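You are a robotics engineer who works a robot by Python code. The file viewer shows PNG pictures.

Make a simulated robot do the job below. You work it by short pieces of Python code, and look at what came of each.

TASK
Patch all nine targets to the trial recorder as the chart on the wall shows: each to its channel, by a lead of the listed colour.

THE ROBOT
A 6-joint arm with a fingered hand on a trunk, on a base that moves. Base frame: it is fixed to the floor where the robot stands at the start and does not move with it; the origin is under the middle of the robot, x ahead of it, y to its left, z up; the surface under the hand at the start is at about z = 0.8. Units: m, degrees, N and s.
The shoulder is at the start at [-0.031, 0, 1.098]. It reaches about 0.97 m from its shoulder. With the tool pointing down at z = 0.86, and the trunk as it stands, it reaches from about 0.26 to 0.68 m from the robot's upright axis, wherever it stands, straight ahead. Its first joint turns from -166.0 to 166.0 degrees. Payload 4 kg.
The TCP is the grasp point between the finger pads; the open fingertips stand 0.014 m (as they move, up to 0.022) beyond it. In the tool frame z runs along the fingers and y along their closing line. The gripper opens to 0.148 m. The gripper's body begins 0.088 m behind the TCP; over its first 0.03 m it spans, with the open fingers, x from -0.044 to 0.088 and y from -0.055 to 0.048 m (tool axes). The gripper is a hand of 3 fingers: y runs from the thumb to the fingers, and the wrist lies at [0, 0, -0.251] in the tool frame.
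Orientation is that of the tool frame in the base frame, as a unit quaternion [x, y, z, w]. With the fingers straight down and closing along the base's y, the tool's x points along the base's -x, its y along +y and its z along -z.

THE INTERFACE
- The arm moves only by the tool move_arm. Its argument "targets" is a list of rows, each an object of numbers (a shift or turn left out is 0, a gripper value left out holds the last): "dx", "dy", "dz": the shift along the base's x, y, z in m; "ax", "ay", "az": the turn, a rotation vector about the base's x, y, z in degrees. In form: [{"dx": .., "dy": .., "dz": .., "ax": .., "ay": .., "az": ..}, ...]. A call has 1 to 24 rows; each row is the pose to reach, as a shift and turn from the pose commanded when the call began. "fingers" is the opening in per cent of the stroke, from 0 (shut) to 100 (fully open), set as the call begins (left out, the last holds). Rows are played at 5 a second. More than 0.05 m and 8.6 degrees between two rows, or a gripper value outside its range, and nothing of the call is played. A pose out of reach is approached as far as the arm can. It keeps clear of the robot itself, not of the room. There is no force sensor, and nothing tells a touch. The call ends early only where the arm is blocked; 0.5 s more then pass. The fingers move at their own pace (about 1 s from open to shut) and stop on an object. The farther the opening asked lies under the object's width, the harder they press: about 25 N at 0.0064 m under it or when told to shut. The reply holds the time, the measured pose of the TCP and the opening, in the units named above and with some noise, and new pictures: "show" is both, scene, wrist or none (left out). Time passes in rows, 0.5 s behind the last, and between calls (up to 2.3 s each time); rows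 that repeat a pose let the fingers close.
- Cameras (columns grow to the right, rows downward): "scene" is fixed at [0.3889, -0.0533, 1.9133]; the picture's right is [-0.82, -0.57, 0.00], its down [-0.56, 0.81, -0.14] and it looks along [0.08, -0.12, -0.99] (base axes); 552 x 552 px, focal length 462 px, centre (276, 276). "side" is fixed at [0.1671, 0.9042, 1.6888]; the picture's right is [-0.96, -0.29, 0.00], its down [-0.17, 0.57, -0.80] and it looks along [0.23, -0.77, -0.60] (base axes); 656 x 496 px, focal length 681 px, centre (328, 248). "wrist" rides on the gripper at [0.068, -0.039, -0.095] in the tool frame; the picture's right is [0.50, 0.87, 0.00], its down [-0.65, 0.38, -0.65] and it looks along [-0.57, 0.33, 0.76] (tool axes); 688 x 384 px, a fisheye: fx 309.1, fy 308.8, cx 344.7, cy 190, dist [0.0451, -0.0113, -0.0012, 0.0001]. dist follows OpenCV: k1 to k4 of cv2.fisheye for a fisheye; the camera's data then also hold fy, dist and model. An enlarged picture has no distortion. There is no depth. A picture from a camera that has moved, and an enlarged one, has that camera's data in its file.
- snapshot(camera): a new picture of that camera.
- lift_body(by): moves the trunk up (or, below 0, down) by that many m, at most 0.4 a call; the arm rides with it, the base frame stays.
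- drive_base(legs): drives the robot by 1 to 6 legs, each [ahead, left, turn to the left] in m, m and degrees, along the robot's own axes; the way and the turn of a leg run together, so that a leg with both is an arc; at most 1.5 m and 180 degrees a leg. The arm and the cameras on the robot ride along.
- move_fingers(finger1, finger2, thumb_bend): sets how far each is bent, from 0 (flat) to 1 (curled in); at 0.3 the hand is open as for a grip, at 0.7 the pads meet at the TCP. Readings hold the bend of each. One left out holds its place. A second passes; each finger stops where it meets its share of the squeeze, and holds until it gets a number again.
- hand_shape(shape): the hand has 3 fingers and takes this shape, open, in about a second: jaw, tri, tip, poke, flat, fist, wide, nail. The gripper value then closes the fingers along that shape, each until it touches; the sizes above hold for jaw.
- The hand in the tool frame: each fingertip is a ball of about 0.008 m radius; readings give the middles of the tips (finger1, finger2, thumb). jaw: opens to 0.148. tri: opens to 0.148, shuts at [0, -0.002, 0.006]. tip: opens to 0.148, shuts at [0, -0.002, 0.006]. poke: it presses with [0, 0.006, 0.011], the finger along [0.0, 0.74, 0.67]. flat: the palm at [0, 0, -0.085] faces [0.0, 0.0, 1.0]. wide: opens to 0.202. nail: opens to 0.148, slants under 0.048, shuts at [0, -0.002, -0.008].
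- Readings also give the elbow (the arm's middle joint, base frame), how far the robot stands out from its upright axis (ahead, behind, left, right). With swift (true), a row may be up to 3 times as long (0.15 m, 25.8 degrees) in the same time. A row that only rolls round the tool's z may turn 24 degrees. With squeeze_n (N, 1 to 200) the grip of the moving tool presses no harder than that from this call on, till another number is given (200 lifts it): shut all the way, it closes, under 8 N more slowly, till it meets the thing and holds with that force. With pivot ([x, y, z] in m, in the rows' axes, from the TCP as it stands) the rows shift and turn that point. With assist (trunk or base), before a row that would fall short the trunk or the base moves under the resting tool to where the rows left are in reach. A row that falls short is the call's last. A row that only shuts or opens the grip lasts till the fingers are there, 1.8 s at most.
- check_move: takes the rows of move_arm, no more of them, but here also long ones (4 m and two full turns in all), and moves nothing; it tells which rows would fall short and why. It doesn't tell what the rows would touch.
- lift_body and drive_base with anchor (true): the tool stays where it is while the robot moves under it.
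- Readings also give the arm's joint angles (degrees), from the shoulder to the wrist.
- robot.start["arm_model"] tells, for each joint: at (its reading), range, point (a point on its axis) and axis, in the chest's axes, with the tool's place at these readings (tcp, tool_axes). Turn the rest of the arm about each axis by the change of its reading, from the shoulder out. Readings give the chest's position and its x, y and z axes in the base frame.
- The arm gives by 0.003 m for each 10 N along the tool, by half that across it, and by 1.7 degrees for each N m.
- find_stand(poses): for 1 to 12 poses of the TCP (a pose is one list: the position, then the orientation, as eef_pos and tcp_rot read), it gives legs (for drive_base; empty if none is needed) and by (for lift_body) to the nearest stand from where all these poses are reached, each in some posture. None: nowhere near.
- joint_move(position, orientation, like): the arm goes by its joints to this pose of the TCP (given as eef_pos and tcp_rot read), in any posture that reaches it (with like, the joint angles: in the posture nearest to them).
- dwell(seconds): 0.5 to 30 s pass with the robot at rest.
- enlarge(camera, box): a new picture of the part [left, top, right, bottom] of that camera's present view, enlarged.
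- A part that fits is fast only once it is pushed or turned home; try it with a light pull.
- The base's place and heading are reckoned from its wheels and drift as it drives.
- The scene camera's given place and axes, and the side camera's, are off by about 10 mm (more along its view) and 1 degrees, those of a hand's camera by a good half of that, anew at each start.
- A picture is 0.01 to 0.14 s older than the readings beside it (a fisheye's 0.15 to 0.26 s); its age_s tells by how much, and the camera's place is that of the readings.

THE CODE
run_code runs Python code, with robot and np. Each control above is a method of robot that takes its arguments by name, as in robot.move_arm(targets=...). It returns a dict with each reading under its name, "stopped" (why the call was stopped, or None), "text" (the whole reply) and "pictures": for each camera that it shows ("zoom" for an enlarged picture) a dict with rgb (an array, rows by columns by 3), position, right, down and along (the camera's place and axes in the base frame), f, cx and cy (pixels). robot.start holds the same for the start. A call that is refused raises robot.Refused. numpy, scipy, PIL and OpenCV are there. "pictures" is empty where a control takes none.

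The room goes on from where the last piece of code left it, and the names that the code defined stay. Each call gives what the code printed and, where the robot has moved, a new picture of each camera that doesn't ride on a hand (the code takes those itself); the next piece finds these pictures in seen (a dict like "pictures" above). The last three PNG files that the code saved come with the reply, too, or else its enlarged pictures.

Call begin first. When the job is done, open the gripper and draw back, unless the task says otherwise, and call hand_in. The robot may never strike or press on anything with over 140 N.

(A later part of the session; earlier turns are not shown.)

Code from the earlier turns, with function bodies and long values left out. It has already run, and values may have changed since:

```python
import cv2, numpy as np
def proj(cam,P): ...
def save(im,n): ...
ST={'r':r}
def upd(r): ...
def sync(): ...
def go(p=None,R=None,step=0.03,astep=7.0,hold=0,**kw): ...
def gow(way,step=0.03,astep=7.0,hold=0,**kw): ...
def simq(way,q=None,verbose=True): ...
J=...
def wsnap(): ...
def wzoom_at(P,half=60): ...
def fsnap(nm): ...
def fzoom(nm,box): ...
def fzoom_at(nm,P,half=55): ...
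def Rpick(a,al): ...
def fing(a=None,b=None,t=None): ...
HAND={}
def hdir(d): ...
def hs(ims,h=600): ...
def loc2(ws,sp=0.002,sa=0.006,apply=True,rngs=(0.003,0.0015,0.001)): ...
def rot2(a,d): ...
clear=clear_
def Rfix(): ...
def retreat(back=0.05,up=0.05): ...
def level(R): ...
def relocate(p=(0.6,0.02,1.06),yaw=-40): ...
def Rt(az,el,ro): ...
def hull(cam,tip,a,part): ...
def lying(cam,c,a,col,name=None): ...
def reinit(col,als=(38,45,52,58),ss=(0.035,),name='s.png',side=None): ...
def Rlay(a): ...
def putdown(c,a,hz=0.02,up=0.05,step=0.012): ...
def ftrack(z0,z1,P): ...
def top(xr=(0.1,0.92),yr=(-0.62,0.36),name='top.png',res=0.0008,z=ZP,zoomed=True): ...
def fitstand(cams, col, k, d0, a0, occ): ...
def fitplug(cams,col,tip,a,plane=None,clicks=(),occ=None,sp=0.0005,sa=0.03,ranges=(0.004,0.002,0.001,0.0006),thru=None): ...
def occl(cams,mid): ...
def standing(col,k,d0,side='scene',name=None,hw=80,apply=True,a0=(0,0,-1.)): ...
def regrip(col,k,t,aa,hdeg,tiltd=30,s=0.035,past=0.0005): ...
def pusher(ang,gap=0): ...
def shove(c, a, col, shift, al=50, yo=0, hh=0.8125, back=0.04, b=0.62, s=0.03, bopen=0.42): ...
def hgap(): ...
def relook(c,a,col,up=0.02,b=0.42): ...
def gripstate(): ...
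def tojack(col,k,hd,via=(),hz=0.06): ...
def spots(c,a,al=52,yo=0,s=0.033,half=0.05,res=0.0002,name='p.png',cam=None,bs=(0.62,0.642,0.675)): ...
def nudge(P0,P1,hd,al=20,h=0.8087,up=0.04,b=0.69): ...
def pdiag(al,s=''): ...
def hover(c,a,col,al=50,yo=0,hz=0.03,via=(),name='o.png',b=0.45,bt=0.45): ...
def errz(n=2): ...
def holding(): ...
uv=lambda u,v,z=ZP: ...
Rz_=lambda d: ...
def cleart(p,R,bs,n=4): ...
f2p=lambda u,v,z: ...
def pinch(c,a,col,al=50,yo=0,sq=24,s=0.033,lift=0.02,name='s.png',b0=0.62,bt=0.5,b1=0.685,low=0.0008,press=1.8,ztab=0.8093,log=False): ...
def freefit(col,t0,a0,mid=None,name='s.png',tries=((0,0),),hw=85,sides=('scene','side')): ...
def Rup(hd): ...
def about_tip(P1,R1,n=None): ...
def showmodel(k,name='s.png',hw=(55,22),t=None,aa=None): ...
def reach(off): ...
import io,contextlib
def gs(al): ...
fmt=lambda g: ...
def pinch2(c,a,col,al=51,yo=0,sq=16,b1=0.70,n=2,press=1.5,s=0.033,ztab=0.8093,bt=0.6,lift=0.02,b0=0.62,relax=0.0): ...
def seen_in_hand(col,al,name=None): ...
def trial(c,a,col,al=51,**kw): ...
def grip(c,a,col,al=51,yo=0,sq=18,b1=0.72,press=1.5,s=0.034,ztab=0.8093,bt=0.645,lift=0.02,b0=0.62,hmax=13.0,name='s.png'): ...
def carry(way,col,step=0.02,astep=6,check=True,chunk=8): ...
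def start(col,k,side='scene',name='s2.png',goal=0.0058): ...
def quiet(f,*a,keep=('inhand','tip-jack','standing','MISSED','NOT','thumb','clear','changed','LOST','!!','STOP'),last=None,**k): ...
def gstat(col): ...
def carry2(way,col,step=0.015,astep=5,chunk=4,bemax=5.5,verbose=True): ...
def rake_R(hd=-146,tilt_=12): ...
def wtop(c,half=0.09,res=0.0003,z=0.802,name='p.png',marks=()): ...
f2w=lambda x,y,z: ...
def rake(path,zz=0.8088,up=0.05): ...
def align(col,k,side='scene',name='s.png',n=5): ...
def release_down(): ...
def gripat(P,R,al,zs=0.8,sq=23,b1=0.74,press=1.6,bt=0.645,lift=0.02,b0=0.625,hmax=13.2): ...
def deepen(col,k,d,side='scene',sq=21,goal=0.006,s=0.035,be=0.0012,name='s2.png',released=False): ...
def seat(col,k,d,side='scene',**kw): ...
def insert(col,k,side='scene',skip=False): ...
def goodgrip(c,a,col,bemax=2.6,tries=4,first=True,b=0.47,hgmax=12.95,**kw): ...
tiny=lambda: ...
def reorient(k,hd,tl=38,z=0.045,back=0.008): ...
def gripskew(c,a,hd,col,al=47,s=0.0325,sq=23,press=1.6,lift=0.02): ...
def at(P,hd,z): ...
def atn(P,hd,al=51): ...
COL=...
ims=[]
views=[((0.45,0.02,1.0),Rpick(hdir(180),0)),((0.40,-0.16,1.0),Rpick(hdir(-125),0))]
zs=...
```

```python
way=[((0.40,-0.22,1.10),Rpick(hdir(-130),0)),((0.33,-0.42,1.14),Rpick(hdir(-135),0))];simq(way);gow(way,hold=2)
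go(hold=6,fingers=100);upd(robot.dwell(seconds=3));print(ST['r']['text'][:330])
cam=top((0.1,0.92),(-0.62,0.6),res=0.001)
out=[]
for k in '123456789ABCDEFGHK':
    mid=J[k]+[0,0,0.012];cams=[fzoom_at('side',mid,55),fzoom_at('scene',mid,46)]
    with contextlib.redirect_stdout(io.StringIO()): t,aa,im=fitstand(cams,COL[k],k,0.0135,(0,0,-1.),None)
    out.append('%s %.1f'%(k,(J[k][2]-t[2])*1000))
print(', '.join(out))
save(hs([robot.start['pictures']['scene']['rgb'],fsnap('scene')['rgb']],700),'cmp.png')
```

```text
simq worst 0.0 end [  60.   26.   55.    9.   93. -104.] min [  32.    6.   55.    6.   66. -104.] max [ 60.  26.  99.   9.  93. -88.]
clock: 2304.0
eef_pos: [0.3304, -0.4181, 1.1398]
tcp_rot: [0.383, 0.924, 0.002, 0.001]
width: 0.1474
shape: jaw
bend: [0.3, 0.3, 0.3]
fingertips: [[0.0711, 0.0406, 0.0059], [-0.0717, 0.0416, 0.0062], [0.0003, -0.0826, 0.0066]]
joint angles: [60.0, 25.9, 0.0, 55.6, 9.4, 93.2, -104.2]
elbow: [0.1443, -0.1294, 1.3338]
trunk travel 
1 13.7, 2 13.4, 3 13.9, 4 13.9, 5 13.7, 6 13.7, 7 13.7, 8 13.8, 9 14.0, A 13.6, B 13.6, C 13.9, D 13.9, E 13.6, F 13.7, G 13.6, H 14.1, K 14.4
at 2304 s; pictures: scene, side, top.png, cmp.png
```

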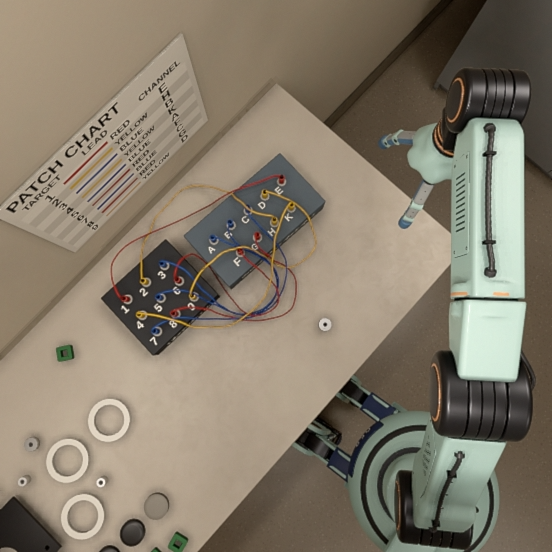

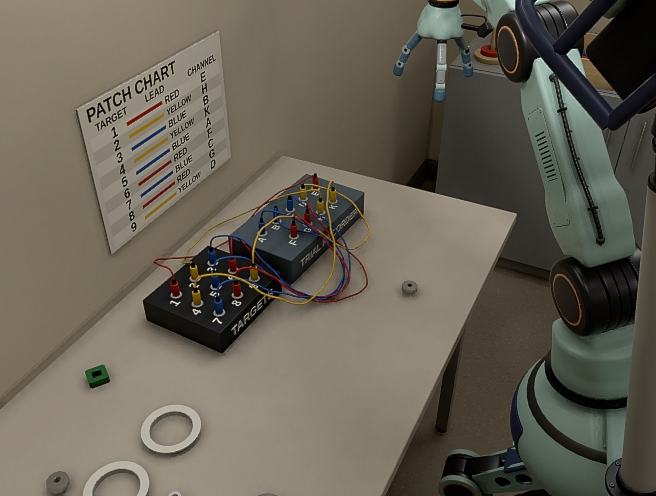

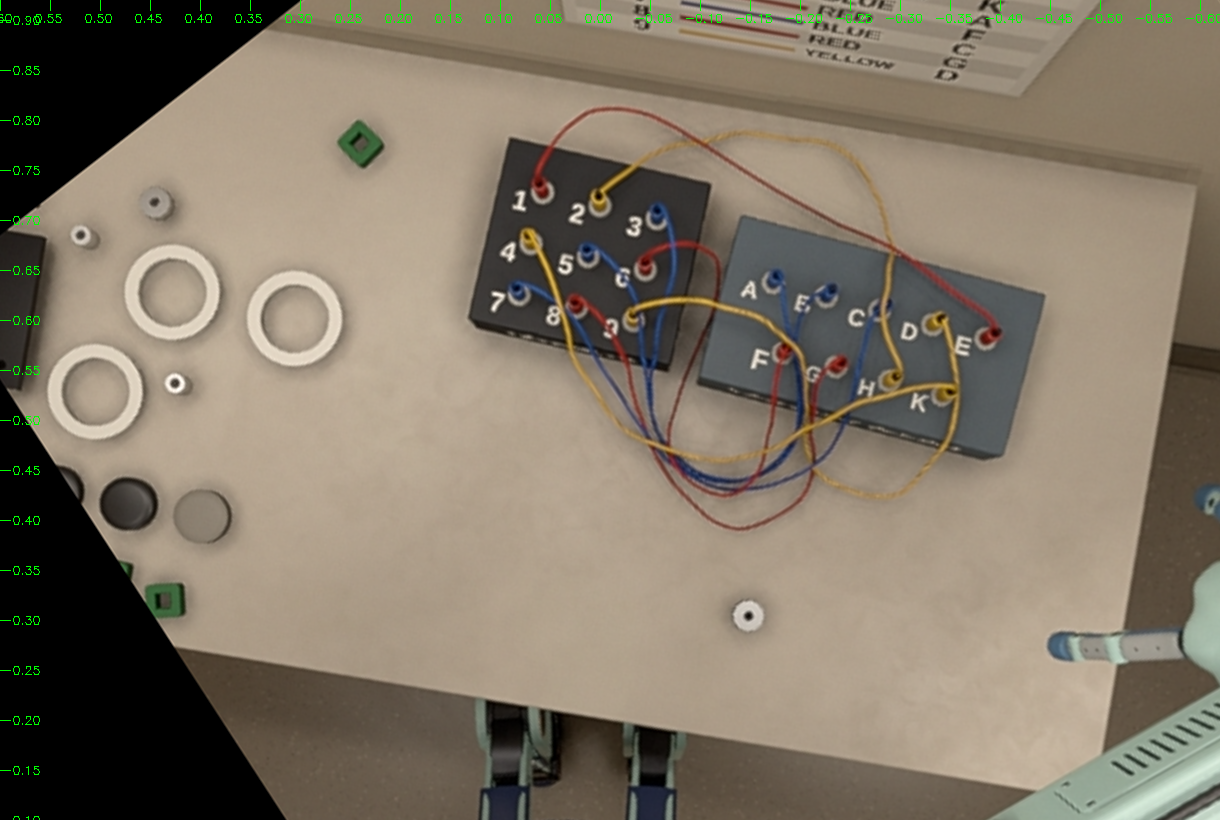

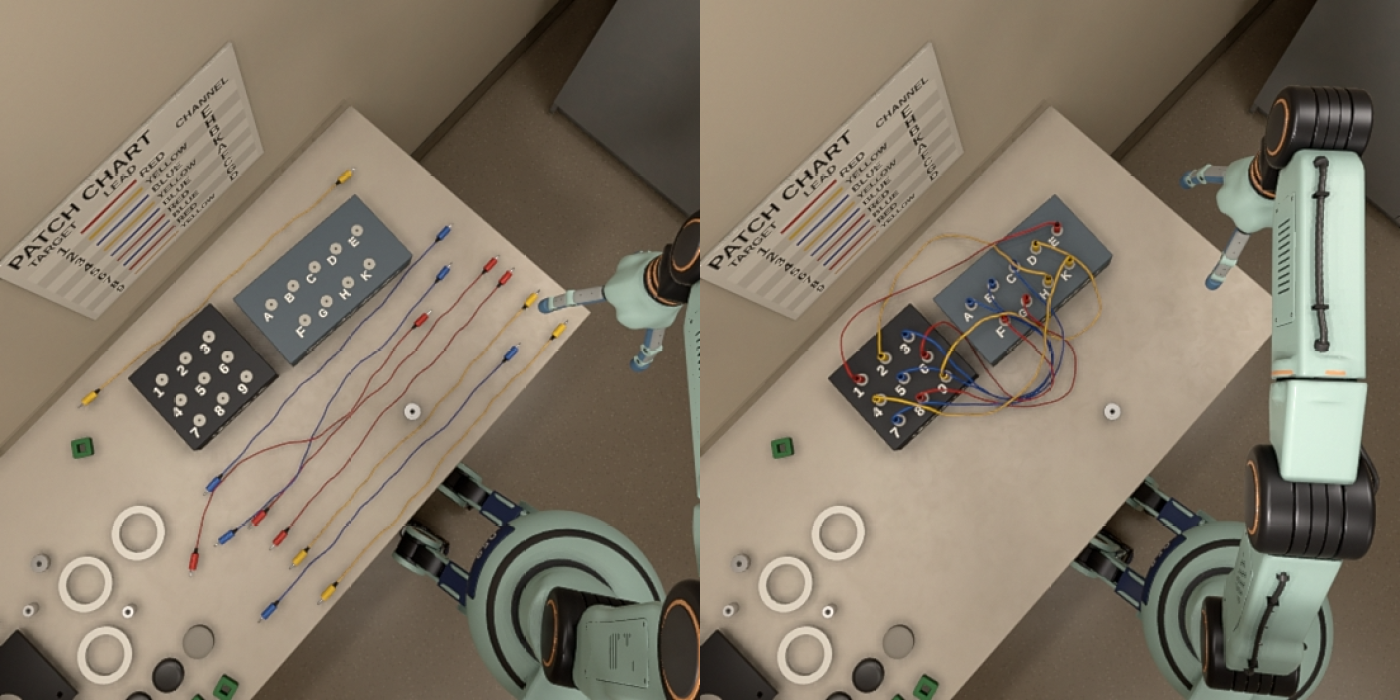

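Request:
hand_in()

```text
Handed in.
```

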